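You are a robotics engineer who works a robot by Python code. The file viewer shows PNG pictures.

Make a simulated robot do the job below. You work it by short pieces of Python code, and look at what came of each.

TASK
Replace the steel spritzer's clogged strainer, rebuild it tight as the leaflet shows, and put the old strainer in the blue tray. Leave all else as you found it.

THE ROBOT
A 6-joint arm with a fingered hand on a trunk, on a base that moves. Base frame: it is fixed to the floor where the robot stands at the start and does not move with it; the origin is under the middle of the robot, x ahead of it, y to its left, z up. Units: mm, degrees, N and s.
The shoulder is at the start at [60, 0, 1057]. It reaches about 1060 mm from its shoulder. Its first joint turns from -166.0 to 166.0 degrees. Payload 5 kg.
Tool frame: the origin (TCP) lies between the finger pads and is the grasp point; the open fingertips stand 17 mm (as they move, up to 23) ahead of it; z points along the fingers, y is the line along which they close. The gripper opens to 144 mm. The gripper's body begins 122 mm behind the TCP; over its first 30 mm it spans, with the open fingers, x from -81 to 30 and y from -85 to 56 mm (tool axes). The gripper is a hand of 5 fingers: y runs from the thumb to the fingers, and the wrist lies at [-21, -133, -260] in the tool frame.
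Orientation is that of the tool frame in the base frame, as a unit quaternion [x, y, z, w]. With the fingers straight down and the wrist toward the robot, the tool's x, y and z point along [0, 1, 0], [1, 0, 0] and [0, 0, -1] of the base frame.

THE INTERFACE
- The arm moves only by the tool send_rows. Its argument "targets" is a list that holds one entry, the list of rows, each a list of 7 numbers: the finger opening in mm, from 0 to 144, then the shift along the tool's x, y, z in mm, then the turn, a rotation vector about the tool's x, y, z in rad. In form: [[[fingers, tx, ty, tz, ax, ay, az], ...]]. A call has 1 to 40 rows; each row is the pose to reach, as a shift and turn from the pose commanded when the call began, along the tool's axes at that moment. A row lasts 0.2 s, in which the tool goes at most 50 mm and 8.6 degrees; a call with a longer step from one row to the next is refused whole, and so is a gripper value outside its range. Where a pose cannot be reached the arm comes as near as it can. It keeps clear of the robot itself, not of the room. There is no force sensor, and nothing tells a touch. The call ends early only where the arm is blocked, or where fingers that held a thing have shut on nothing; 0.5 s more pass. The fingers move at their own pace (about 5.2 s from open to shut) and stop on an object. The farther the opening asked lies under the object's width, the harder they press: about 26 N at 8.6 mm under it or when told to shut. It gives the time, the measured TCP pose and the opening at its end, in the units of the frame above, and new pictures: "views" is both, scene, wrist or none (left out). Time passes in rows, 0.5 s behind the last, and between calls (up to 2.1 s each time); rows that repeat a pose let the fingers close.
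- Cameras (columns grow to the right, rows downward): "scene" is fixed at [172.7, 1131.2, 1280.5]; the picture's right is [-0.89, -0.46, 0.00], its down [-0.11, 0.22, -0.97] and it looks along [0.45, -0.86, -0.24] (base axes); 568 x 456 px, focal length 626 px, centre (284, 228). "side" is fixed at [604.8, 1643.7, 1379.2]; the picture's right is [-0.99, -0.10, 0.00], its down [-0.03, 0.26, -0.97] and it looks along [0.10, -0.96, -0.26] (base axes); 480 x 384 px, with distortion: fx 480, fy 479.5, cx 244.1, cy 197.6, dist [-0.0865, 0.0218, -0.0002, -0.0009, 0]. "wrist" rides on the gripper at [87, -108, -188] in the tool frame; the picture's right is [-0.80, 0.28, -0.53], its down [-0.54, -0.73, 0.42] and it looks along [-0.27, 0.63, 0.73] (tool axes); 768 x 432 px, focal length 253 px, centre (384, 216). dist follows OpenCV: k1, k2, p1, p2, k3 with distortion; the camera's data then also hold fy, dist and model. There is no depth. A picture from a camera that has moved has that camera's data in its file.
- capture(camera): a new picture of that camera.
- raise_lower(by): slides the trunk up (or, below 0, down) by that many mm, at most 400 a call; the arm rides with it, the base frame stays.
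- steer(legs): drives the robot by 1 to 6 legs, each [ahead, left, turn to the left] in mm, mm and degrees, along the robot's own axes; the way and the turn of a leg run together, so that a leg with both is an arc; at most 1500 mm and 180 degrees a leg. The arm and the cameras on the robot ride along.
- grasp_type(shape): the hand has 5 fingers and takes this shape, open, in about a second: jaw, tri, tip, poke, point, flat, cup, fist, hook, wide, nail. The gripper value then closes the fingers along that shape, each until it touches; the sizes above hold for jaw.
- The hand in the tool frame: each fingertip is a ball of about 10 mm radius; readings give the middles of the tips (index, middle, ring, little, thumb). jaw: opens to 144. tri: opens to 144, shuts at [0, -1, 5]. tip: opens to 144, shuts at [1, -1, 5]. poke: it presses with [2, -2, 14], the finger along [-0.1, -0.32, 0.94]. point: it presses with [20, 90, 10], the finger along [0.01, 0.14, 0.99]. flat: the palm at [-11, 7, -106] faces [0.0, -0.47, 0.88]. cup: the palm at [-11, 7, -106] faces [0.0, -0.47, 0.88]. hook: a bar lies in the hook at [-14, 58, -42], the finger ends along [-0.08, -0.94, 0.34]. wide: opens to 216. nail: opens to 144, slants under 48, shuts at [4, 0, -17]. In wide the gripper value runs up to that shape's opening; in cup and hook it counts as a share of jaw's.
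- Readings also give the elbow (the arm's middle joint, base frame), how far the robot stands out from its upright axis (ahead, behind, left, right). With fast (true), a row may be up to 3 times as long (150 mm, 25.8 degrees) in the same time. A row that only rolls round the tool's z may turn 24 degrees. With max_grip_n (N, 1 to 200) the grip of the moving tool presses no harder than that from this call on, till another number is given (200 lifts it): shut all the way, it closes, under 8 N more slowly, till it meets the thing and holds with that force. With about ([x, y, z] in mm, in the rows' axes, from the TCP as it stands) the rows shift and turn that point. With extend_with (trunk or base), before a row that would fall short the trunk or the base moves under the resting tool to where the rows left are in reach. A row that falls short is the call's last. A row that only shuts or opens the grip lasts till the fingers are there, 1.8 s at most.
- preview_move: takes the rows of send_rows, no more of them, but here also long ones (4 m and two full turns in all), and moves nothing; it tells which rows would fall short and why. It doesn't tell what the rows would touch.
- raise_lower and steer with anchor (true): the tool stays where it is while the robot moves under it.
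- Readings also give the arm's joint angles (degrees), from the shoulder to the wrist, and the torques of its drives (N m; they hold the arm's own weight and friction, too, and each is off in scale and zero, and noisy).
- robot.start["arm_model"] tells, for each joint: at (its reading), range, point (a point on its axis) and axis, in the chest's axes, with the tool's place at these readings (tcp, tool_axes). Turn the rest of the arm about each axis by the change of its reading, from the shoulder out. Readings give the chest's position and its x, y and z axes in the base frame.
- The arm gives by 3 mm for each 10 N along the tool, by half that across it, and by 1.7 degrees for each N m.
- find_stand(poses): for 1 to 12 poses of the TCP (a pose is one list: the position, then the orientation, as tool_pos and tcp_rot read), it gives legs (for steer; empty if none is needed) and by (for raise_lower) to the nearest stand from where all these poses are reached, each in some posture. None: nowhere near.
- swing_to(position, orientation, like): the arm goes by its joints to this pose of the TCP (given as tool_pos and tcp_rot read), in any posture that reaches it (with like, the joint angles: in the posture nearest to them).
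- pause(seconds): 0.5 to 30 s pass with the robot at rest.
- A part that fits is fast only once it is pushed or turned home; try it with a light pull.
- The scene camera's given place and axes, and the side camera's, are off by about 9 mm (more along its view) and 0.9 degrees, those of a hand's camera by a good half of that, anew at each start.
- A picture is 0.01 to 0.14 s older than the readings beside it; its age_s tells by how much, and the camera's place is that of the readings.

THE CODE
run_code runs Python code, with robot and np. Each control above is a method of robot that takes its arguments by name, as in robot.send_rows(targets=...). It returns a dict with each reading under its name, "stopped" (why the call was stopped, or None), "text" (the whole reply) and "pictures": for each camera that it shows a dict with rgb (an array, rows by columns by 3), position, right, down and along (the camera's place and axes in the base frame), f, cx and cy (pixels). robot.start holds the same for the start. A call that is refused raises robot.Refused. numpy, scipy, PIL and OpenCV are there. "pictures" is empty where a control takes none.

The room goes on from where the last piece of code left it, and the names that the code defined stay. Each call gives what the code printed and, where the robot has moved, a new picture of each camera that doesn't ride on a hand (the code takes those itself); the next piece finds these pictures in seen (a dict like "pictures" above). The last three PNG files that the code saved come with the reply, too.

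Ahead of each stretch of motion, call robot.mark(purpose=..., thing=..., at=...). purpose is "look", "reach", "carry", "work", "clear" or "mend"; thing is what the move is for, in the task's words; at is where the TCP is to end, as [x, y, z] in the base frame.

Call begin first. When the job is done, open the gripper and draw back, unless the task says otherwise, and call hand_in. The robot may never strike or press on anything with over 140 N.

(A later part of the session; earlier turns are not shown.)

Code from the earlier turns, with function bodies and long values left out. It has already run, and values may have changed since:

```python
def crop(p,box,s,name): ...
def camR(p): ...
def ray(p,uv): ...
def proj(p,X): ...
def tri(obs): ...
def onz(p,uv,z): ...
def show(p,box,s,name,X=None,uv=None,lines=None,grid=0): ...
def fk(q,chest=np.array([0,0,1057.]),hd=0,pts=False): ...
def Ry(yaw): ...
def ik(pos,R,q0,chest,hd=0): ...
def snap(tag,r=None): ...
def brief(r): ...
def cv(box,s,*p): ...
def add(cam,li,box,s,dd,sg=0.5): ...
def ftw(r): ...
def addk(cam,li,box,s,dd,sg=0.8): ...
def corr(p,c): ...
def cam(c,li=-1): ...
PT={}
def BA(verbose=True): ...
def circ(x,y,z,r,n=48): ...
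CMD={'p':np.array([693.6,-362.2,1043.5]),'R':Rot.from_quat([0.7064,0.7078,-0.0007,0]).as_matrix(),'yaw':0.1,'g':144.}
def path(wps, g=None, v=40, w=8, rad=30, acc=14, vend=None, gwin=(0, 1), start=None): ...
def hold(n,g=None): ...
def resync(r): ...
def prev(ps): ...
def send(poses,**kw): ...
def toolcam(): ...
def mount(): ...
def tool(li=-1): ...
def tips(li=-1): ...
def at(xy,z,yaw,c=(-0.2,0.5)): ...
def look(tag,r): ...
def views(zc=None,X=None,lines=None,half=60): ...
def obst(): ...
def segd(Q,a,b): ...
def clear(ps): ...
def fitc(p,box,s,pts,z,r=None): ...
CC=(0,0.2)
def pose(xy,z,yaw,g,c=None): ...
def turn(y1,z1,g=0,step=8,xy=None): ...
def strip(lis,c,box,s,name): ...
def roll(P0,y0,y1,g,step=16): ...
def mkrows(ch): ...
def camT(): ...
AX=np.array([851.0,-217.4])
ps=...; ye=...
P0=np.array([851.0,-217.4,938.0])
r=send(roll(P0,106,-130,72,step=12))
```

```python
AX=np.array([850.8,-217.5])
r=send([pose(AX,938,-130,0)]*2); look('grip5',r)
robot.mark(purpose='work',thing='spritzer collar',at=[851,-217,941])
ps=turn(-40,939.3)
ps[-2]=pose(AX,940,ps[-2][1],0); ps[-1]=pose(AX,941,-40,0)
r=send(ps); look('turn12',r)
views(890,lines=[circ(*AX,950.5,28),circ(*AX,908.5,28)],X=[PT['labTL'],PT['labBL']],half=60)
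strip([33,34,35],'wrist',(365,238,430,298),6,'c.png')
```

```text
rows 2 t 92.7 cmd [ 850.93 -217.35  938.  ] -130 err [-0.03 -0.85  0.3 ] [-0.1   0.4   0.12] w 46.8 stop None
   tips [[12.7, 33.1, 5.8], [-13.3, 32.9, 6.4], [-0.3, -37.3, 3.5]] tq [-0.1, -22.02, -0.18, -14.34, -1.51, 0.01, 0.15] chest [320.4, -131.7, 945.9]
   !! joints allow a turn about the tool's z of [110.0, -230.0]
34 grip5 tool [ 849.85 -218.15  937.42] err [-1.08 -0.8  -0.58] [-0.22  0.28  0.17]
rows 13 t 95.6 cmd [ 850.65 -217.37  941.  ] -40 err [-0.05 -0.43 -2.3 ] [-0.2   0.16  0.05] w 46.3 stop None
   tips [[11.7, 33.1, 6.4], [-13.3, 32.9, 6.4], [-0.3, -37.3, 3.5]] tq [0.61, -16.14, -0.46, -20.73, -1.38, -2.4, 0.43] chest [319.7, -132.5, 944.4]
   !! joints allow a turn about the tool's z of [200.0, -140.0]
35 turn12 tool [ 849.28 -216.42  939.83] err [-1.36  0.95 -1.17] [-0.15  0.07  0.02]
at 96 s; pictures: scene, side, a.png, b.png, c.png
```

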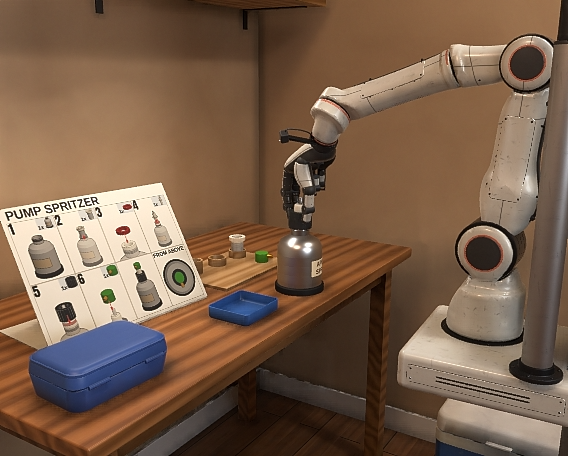

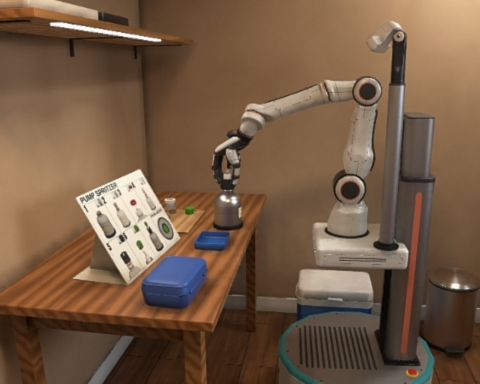

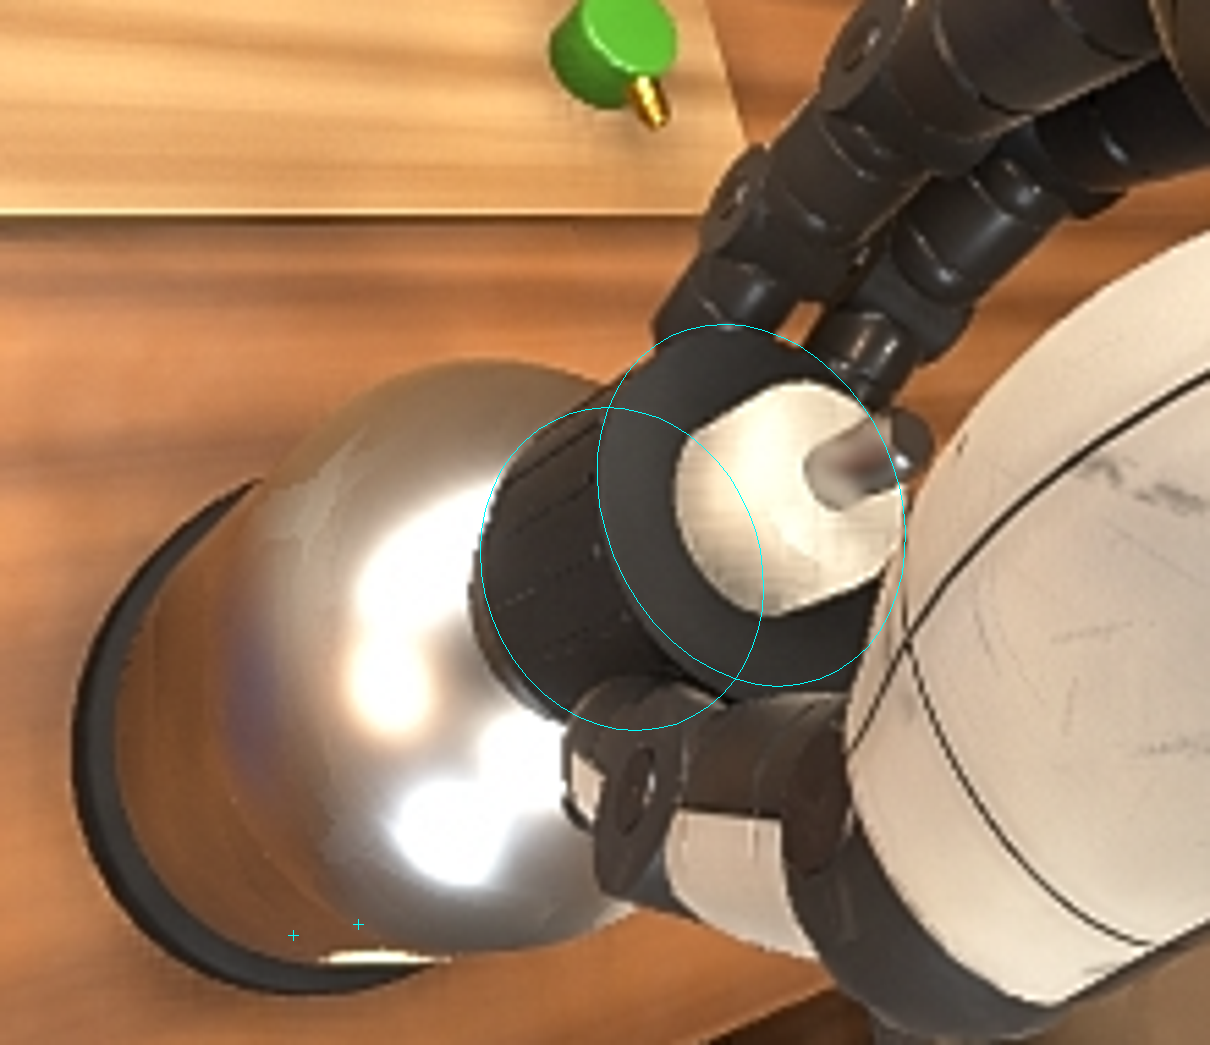

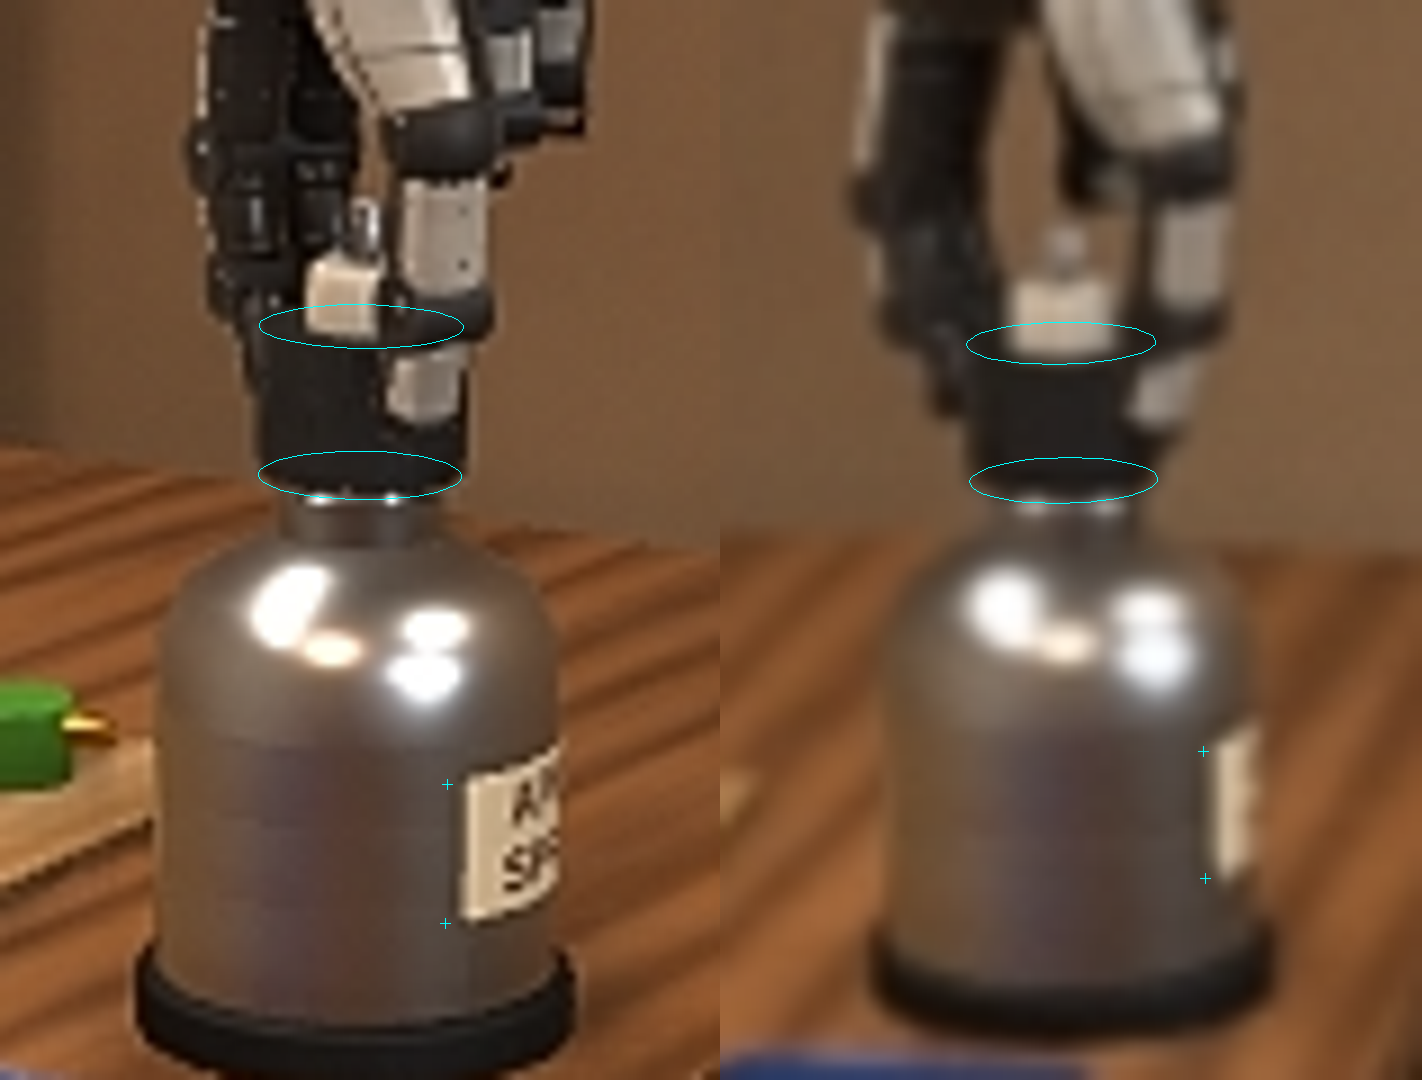

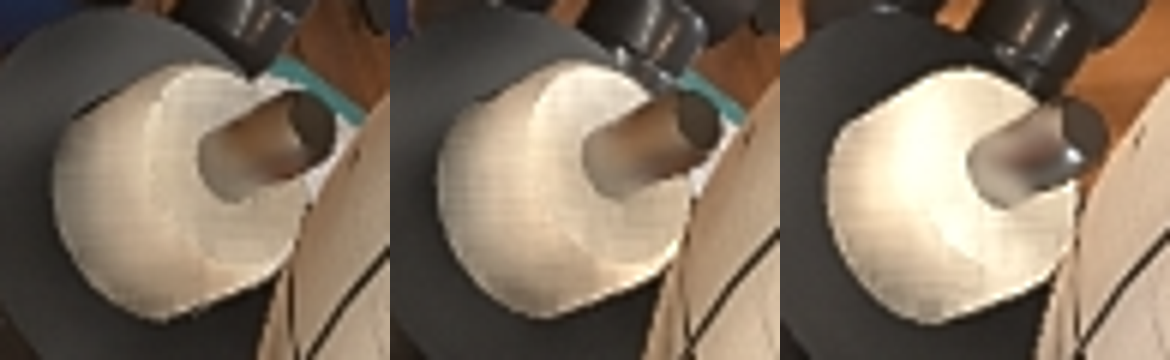

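```python
ps=turn(62,938)
ps=[pose(AX,940.2+0.7*k/len(ps),q[1],0) for k,q in enumerate(ps)]
ps[-2]=pose(AX,941.4,ps[-2][1],0); ps[-1]=pose(AX,942.4,62,0)
r=send(ps); look('turn13',r)
views(890,lines=[circ(*AX,950.5,28),circ(*AX,908.5,28)],X=[PT['labTL'],PT['labBL']],half=60)
strip([34,35,36],'wrist',(365,238,430,298),6,'c.png')
```

```text
rows 14 t 98.8 cmd [ 850.71 -217.68  942.4 ] 62 err [ 0.89 -1.32 -0.2 ] [-0.19 -0.31  0.46] w 46.2 stop None
   tips [[12.6, 33.5, 6.1], [-11.6, 32.2, 5.8], [-0.8, -35.6, 4.3]] tq [1.28, -19.0, -0.53, -15.77, 2.31, 1.41, 0.22] chest [320.1, -132.6, 944.6]
   !! joints allow a turn about the tool's z of [300.0, -40.0]
36 turn13 tool [ 850.59 -218.37  942.75] err [-0.12 -0.7   0.35] [-0.12 -0.3   0.3 ]
at 99 s; pictures: scene, side, a.png, b.png, c.png
```

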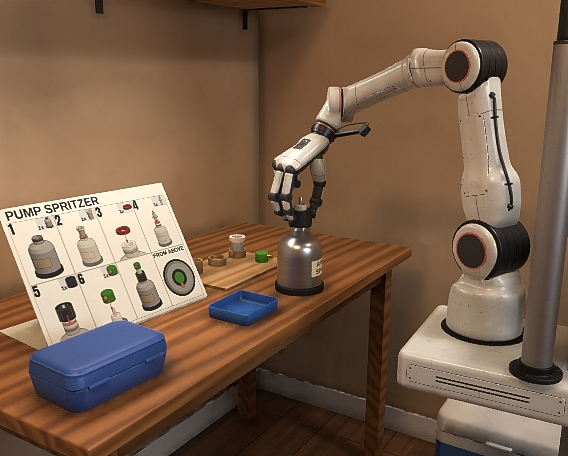

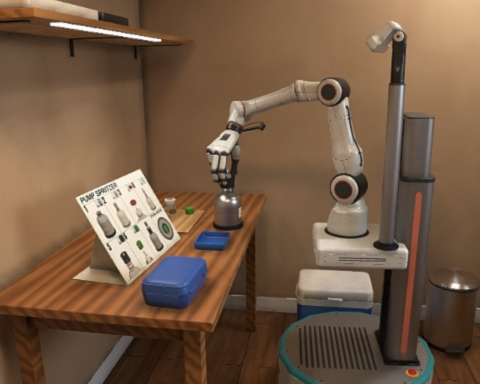

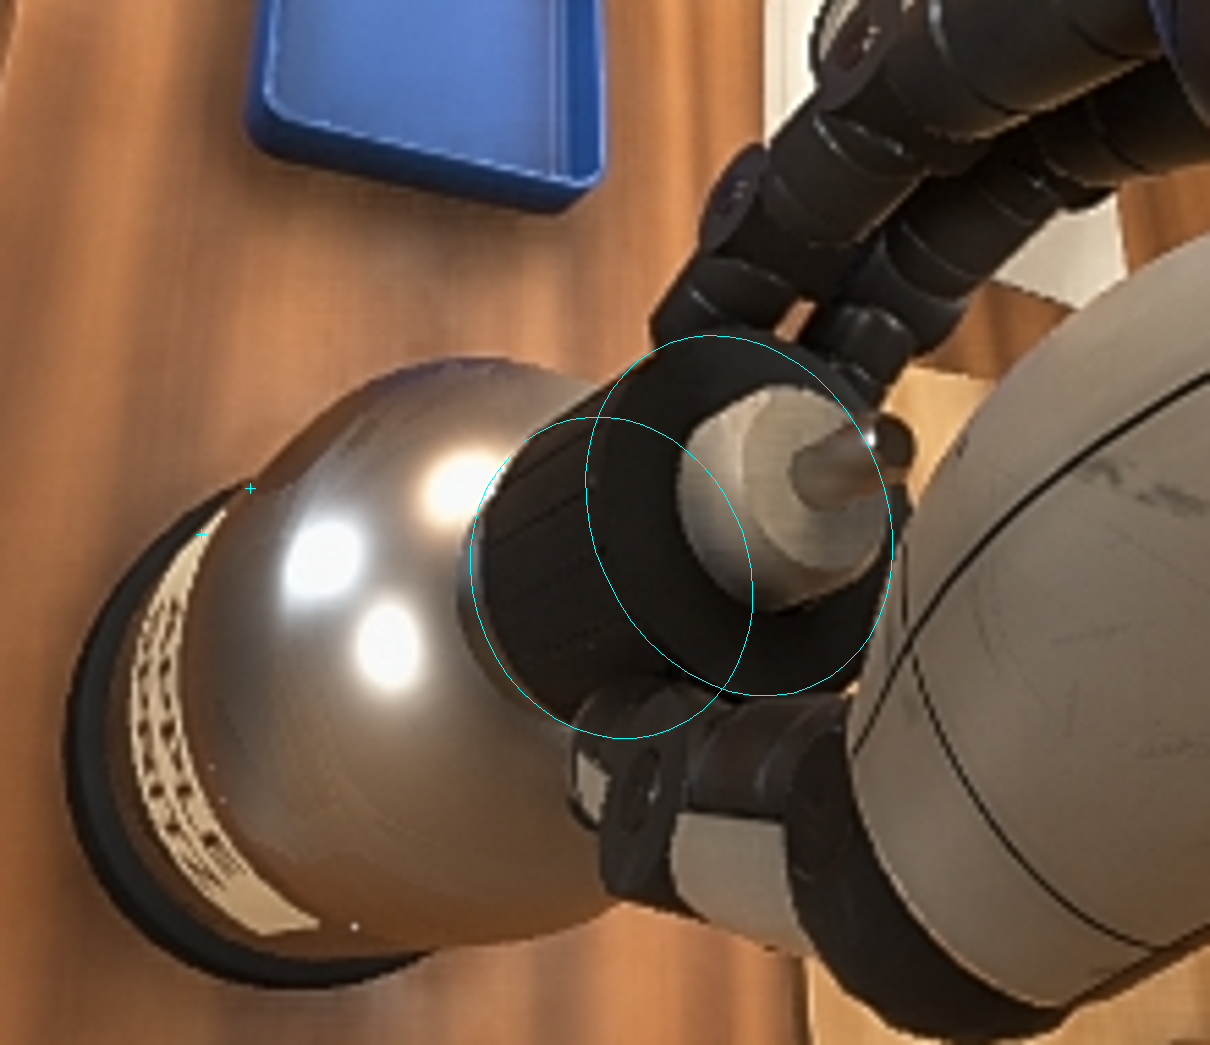

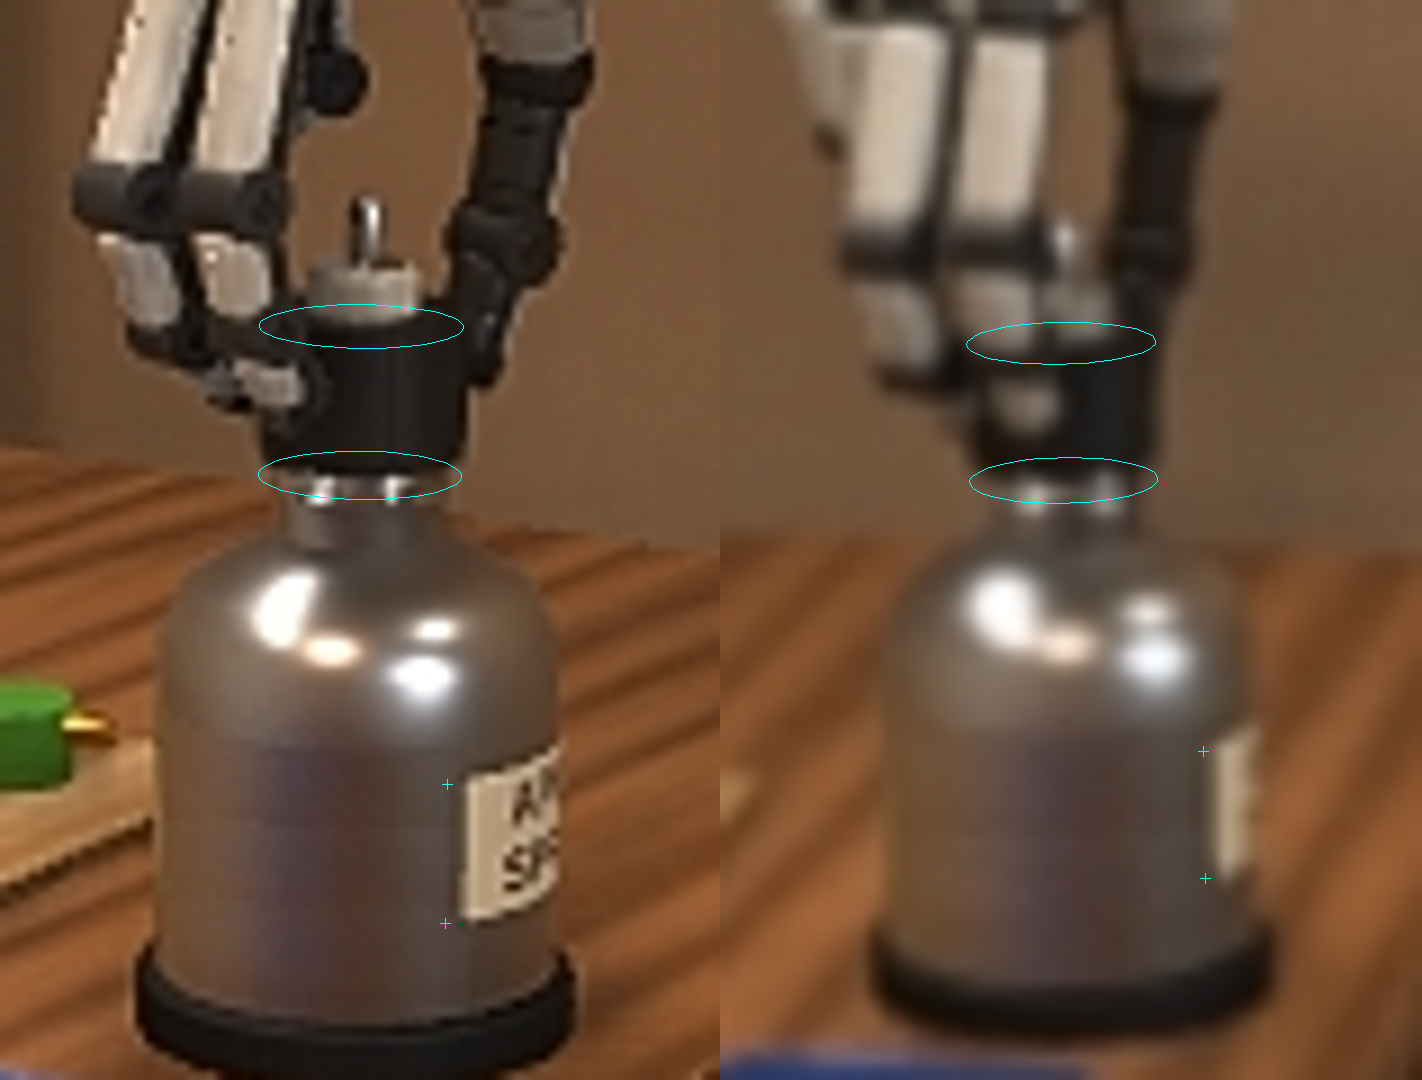

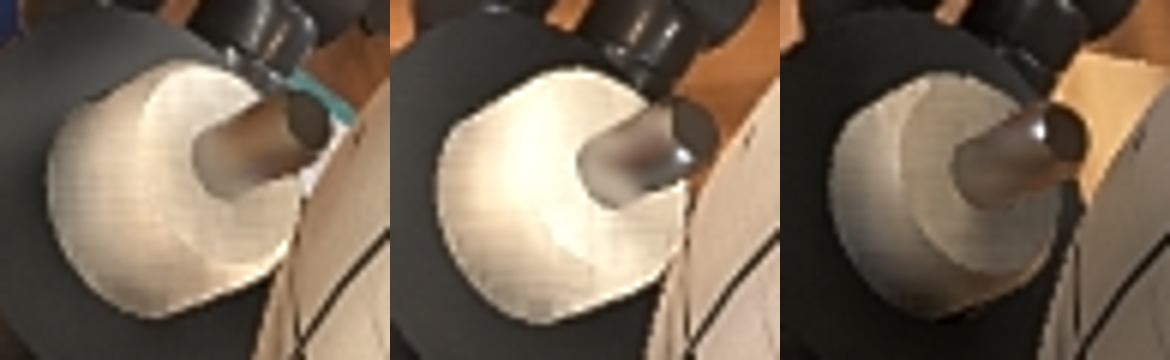

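```python
robot.mark(purpose='carry',thing='spritzer collar',at=[1030,-235,790])
x,y,z=CMD['p']
r=send(path([(x,y,975,62,8),(x,y,1028,62,16)],rad=5,v=16)); look('collarup',r)
views(950,half=45)
```

```text
rows 8 t 100.9 cmd [ 850.71 -217.68 1028.  ] 62.0 err [-0.11  0.88  1.6 ] [-0.03 -0.11  0.23] w 46.3 stop None
   tips [[12.6, 33.5, 6.1], [-11.6, 32.2, 5.8], [0.0, -36.2, 4.7]] tq [1.25, -19.31, -0.31, -15.44, 2.5, 1.34, 0.14] chest [320.1, -132.6, 944.5]
   !! joints allow a turn about the tool's z of [200.0, -40.0]
37 collarup tool [ 849.69 -216.16 1028.86] err [-1.02  1.51  0.86] [-0.1  -0.07  0.25]
at 101 s; pictures: scene, side, a.png, b.png
```

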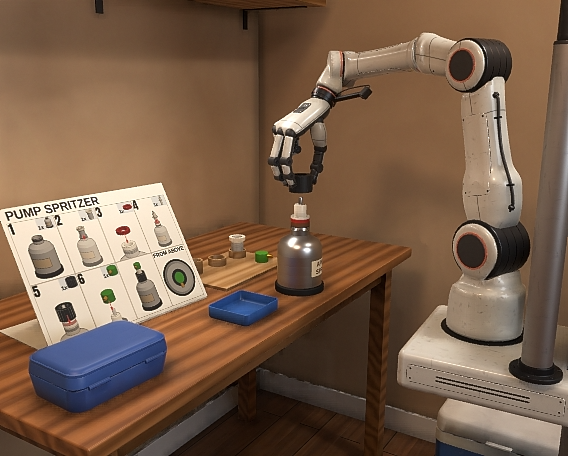

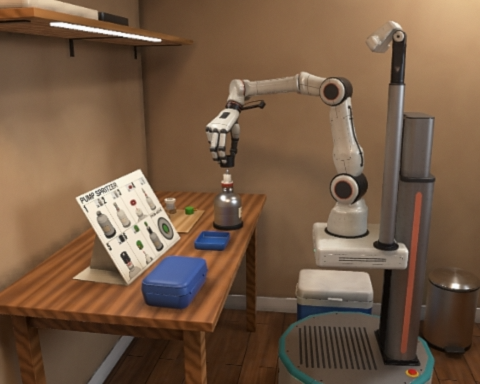

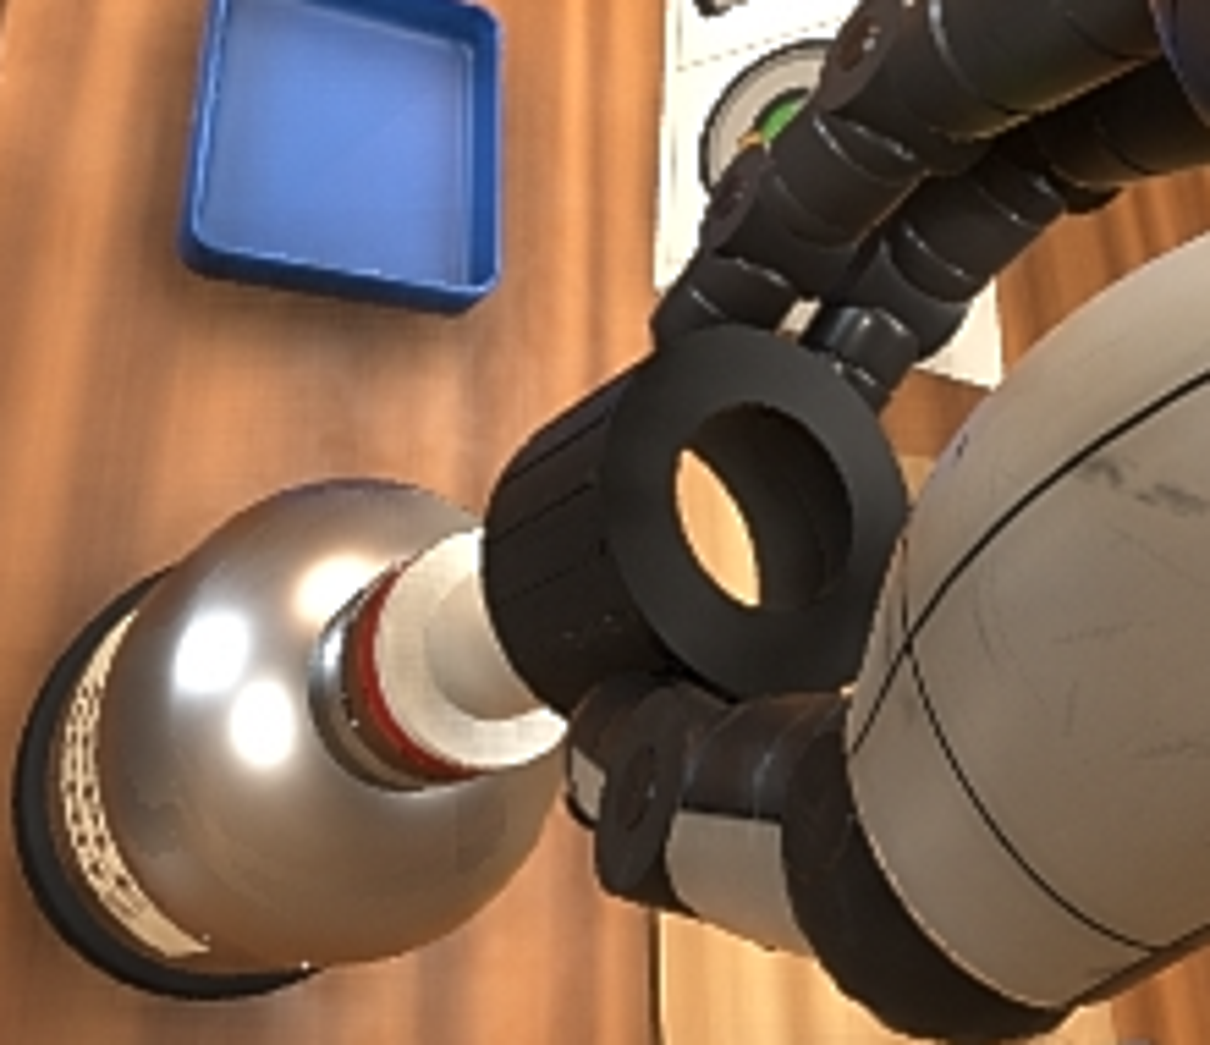

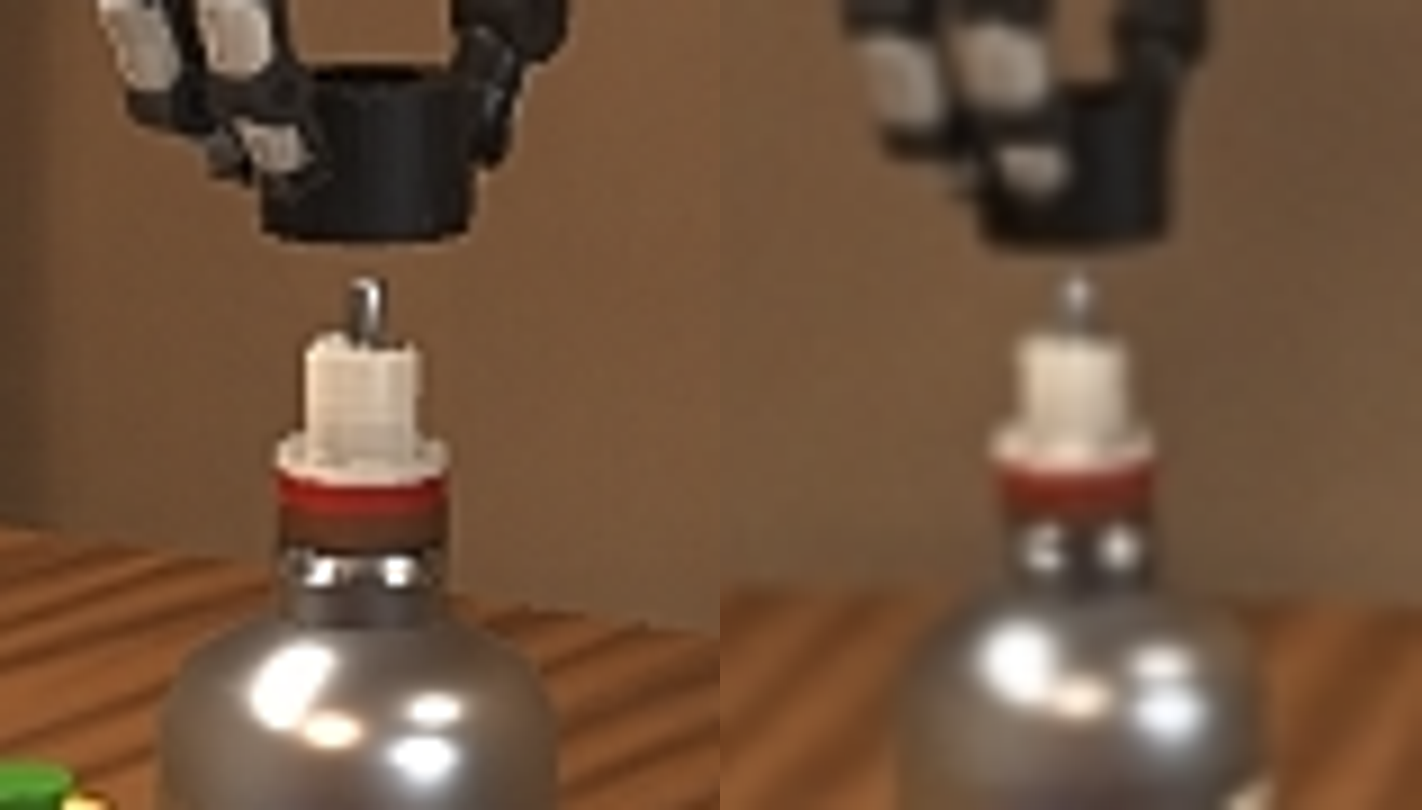

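```python
COLXY=np.array([1035.,-232.])
x,y,z=CMD['p']
ps=path([(945,-225,1030,55),at(COLXY,880,45,CC),at(COLXY,798,45,CC)+(20,),at(COLXY,789.5,45,CC)+(5,)],rad=[50,40,3],v=36)
clear(ps)
LS=[circ(*AX,zz,23.3) for zz in (913,924,932,937)]+[circ(*AX,968,15.5),circ(*AX,987,5)]
show(cam('scene'),(280,192,320,242),20,'a.png',lines=LS); show(cam('wrist'),(295,265,365,335),14,'b.png',lines=LS)
```

```text
n 15 min q6 62 {('cam', 'bottle'): (5, 12), ('thumb', 'bottle'): (41, 0)}
at 101 s; pictures: a.png, b.png
```

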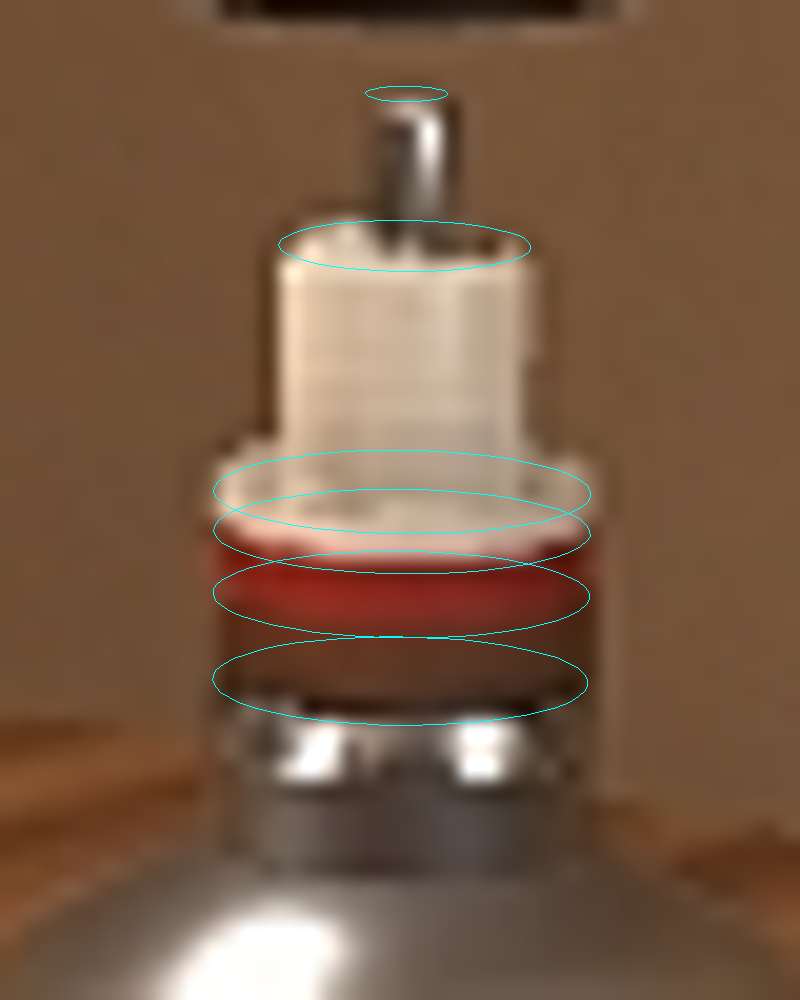

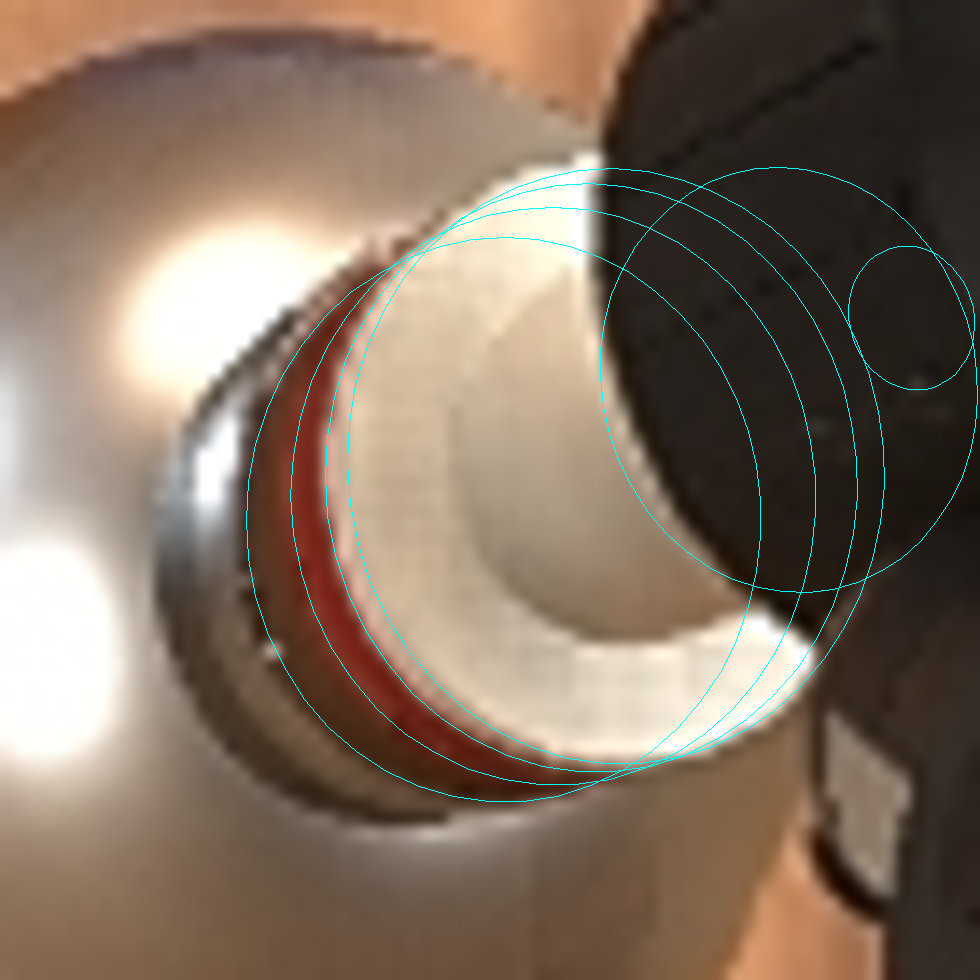

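```python
ps=path([(950,-225,1030,70),at(COLXY,880,75,CC),at(COLXY,798,75,CC)+(20,),at(COLXY,789.5,75,CC)+(5,)],rad=[50,40,3],v=36)
clear(ps)
r=send(ps); look('collardown',r)
views(790,lines=[circ(*COLXY,760,28),circ(*COLXY,802,28)],half=36)
```

```text
n 15 min q6 91 {('thumb', 'bottle'): (41, 0)}
rows 15 t 104.2 cmd [1034.95 -232.19  789.5 ] 75.0 err [-0.65 -0.11  0.  ] [-0.08  0.24 -0.06] w 45.9 stop None
   tips [[12.3, 32.7, 6.2], [-12.9, 32.9, 6.1], [1.1, -35.6, 3.8]] tq [1.55, -32.92, -0.07, -14.81, 2.26, 1.46, 0.14] chest [320.9, -133.2, 944.4]
   !! joints allow a turn about the tool's z of [70.0, -30.0]
38 collardown tool [1035.07 -232.36  788.9 ] err [ 0.12 -0.17 -0.6 ] [-0.13  0.07  0.01]
at 104 s; pictures: scene, side, a.png, b.png
```

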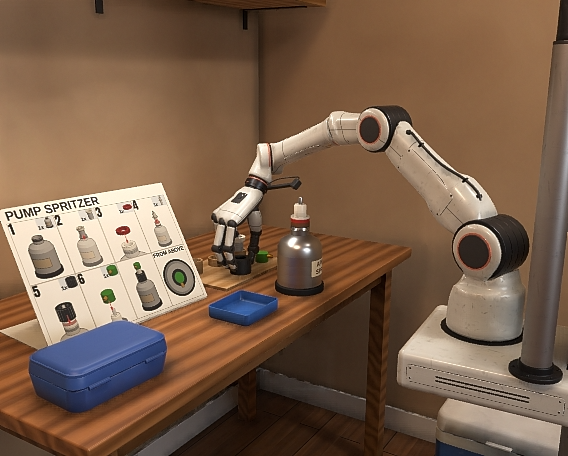

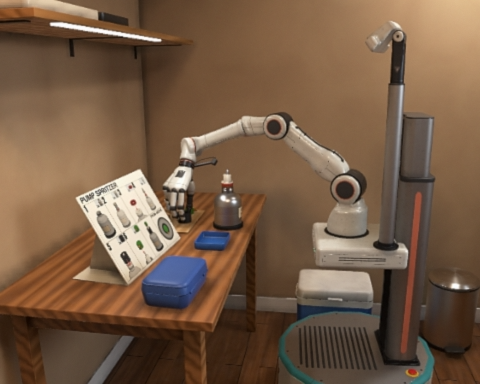

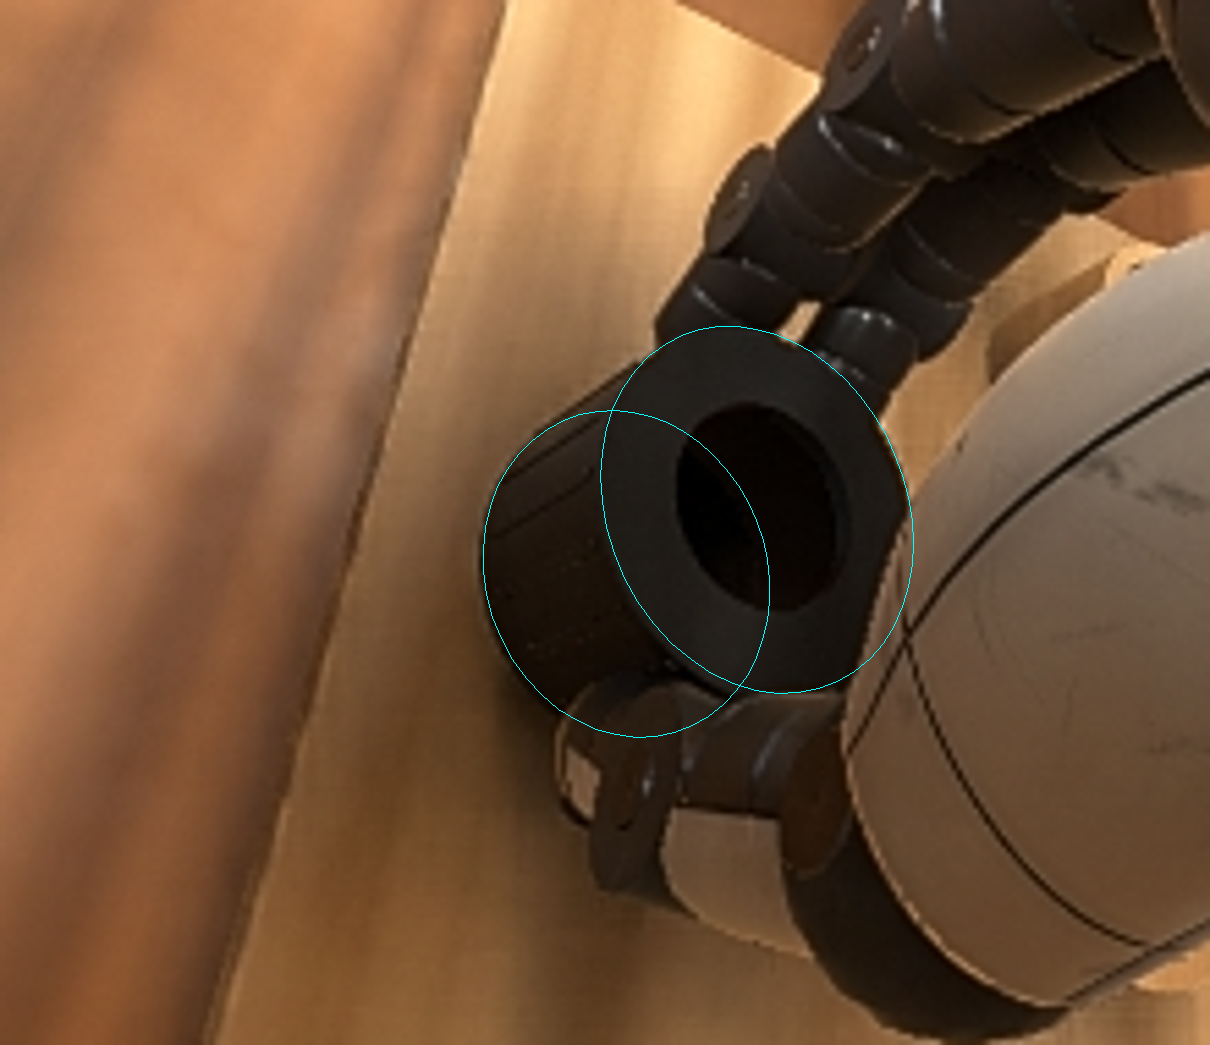

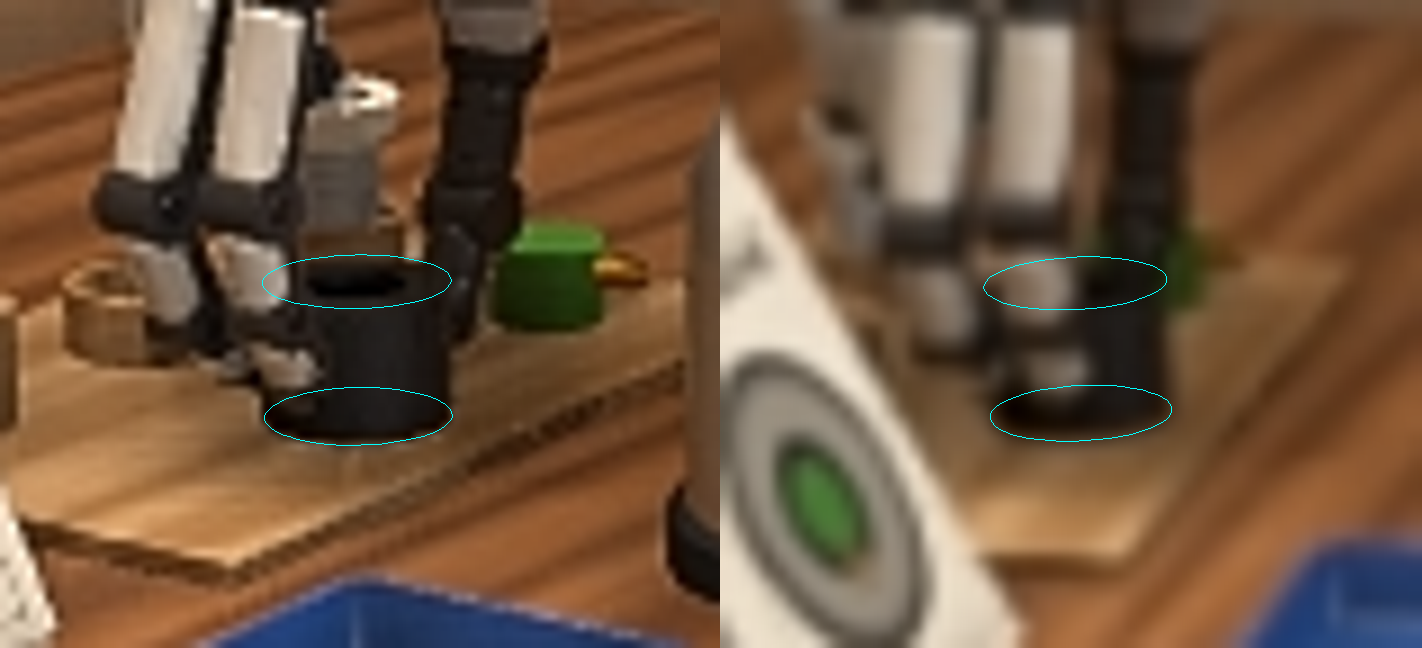

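```python
COLPUT=dict(CMD)
robot.mark(purpose='clear',thing='spritzer collar',at=[1035,-232,790])
r=send(hold(2,70)); look('collarrel',r); assert r['gripper_width']>60
x,y,z=CMD['p']
ps=path([(x,y,880,75,24),(960,-225,1005,45),at(AX,1040,15,(0,0.8)),at(AX,961,15,(0,0.8))+(18,)],rad=[40,60,35],v=36,g=54,gwin=(0.3,1))
clear(ps)
robot.mark(purpose='reach',thing='spritzer pump',at=[851,-217,961])
r=send(ps); look('pumppre',r)
LS=[circ(*AX,zz,23.7) for zz in (915,925.5,933.5,938)]+[circ(*AX,968,15.5),circ(*AX,986,5)]
views(950,lines=LS,half=40)
```

```text
rows 2 t 106.1 cmd [1034.95 -232.19  789.5 ] 75.0 err [-0.55 -0.31  0.1 ] [-0.08  0.24 -0.06] w 69.6 stop None
   tips [[12.5, 43.5, 6.2], [-12.9, 45.5, 6.1], [0.1, -46.9, 3.9]] tq [1.0, -33.49, -0.5, -14.96, 2.32, 1.52, 0.23] chest [321.0, -133.3, 944.3]
   !! joints allow a turn about the tool's z of [70.0, -30.0]
39 collarrel tool [1035.14 -232.63  788.99] err [ 0.2  -0.43 -0.51] [-0.14  0.08 -0.  ]
n 18 min q6 55 {('palm', 'bottle'): (30, 17), ('ring', 'bottle'): (19, 17), ('thumb', 'bottle'): (8, 16)}
rows 18 t 110.1 cmd [ 850.03 -217.71  961.  ] 15.0 err [ 0.97 -0.49 -0.4 ] [-0.02  0.16  0.11] w 52.8 stop None
   tips [[11.2, 37.1, 5.6], [-12.5, 36.8, 5.4], [0.4, -38.0, 4.4]] tq [0.79, -14.47, -0.22, -17.1, 1.59, -0.69, 0.14] chest [320.9, -132.5, 945.0]
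   !! joints allow a turn about the tool's z of [190.0, -90.0]
40 pumppre tool [ 849.71 -217.66  960.55] err [-0.32  0.04 -0.45] [-0.01  0.18  0.18]
at 110 s; pictures: scene, side, a.png, b.png
```

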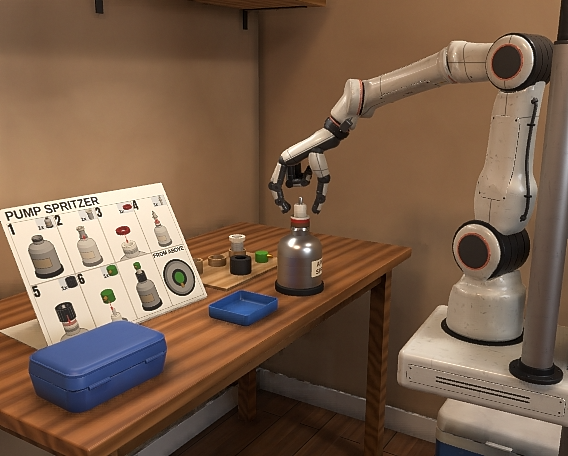

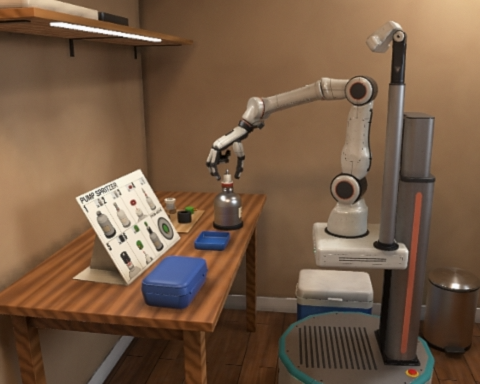

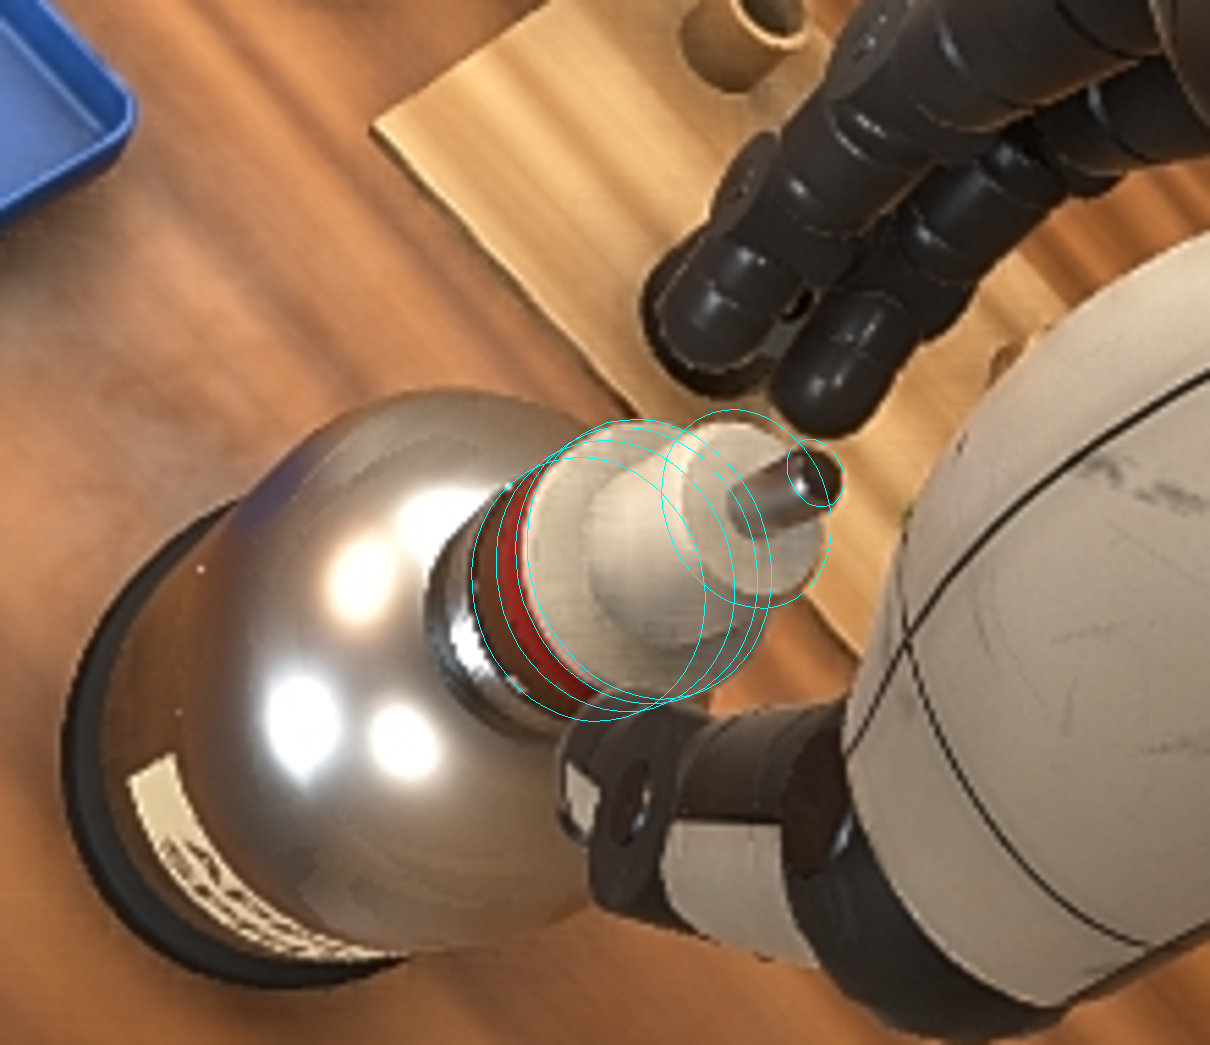

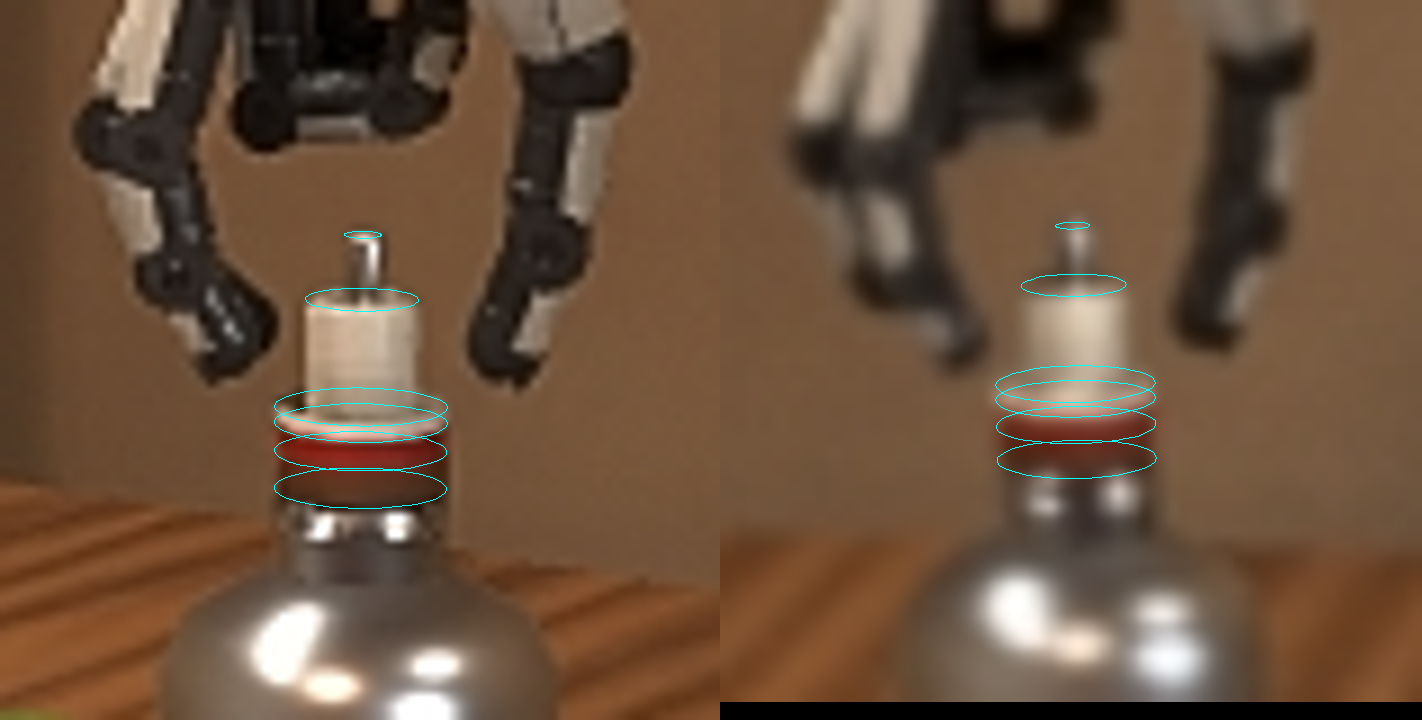

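```python
r=send(hold(2,0),max_grip_n=15); look('pumpgrip',r); PUMPGRIP=dict(CMD)
robot.mark(purpose='carry',thing='spritzer pump',at=[1136,-165,830])
x,y,z=CMD['p']
r=send(path([(x,y,z+25,15)],v=8)); look('pumpup1',r)
views(950,lines=LS[:3],half=40)
strip([40,41,42],'wrist',(330,240,420,330),6,'c.png')
```

```text
rows 2 t 112.9 cmd [ 850.03 -217.71  961.  ] 15.0 err [ 1.37 -0.49 -0.2 ] [-0.09  0.07  0.11] w 20.9 stop None
   tips [[12.9, 20.0, 6.0], [-12.6, 19.4, 5.0], [0.8, -22.1, 3.7]] tq [0.97, -13.76, -0.47, -16.85, 1.56, -0.61, 0.15] chest [320.8, -132.4, 945.0]
   !! joints allow a turn about the tool's z of [190.0, -90.0]
41 pumpgrip tool [ 850.13 -217.61  960.72] err [ 0.1   0.1  -0.28] [-0.08  0.09  0.17]
rows 4 t 114.1 cmd [ 850.03 -217.71  986.  ] 15.0 err [ 0.47 -1.49 -0.1 ] [-0.09  0.07  0.11] w 21.7 stop None
   tips [[11.8, 19.4, 5.3], [-12.6, 19.4, 5.0], [0.8, -22.1, 3.7]] tq [0.67, -13.82, -0.27, -17.62, 1.46, -0.59, 0.23] chest [320.9, -132.4, 945.0]
   !! joints allow a turn about the tool's z of [170.0, -90.0]
42 pumpup1 tool [ 850.1 -217.5  986.1] err [0.07 0.21 0.1 ] [-0.08  0.05  0.1 ]
at 114 s; pictures: scene, side, a.png, b.png, c.png
```

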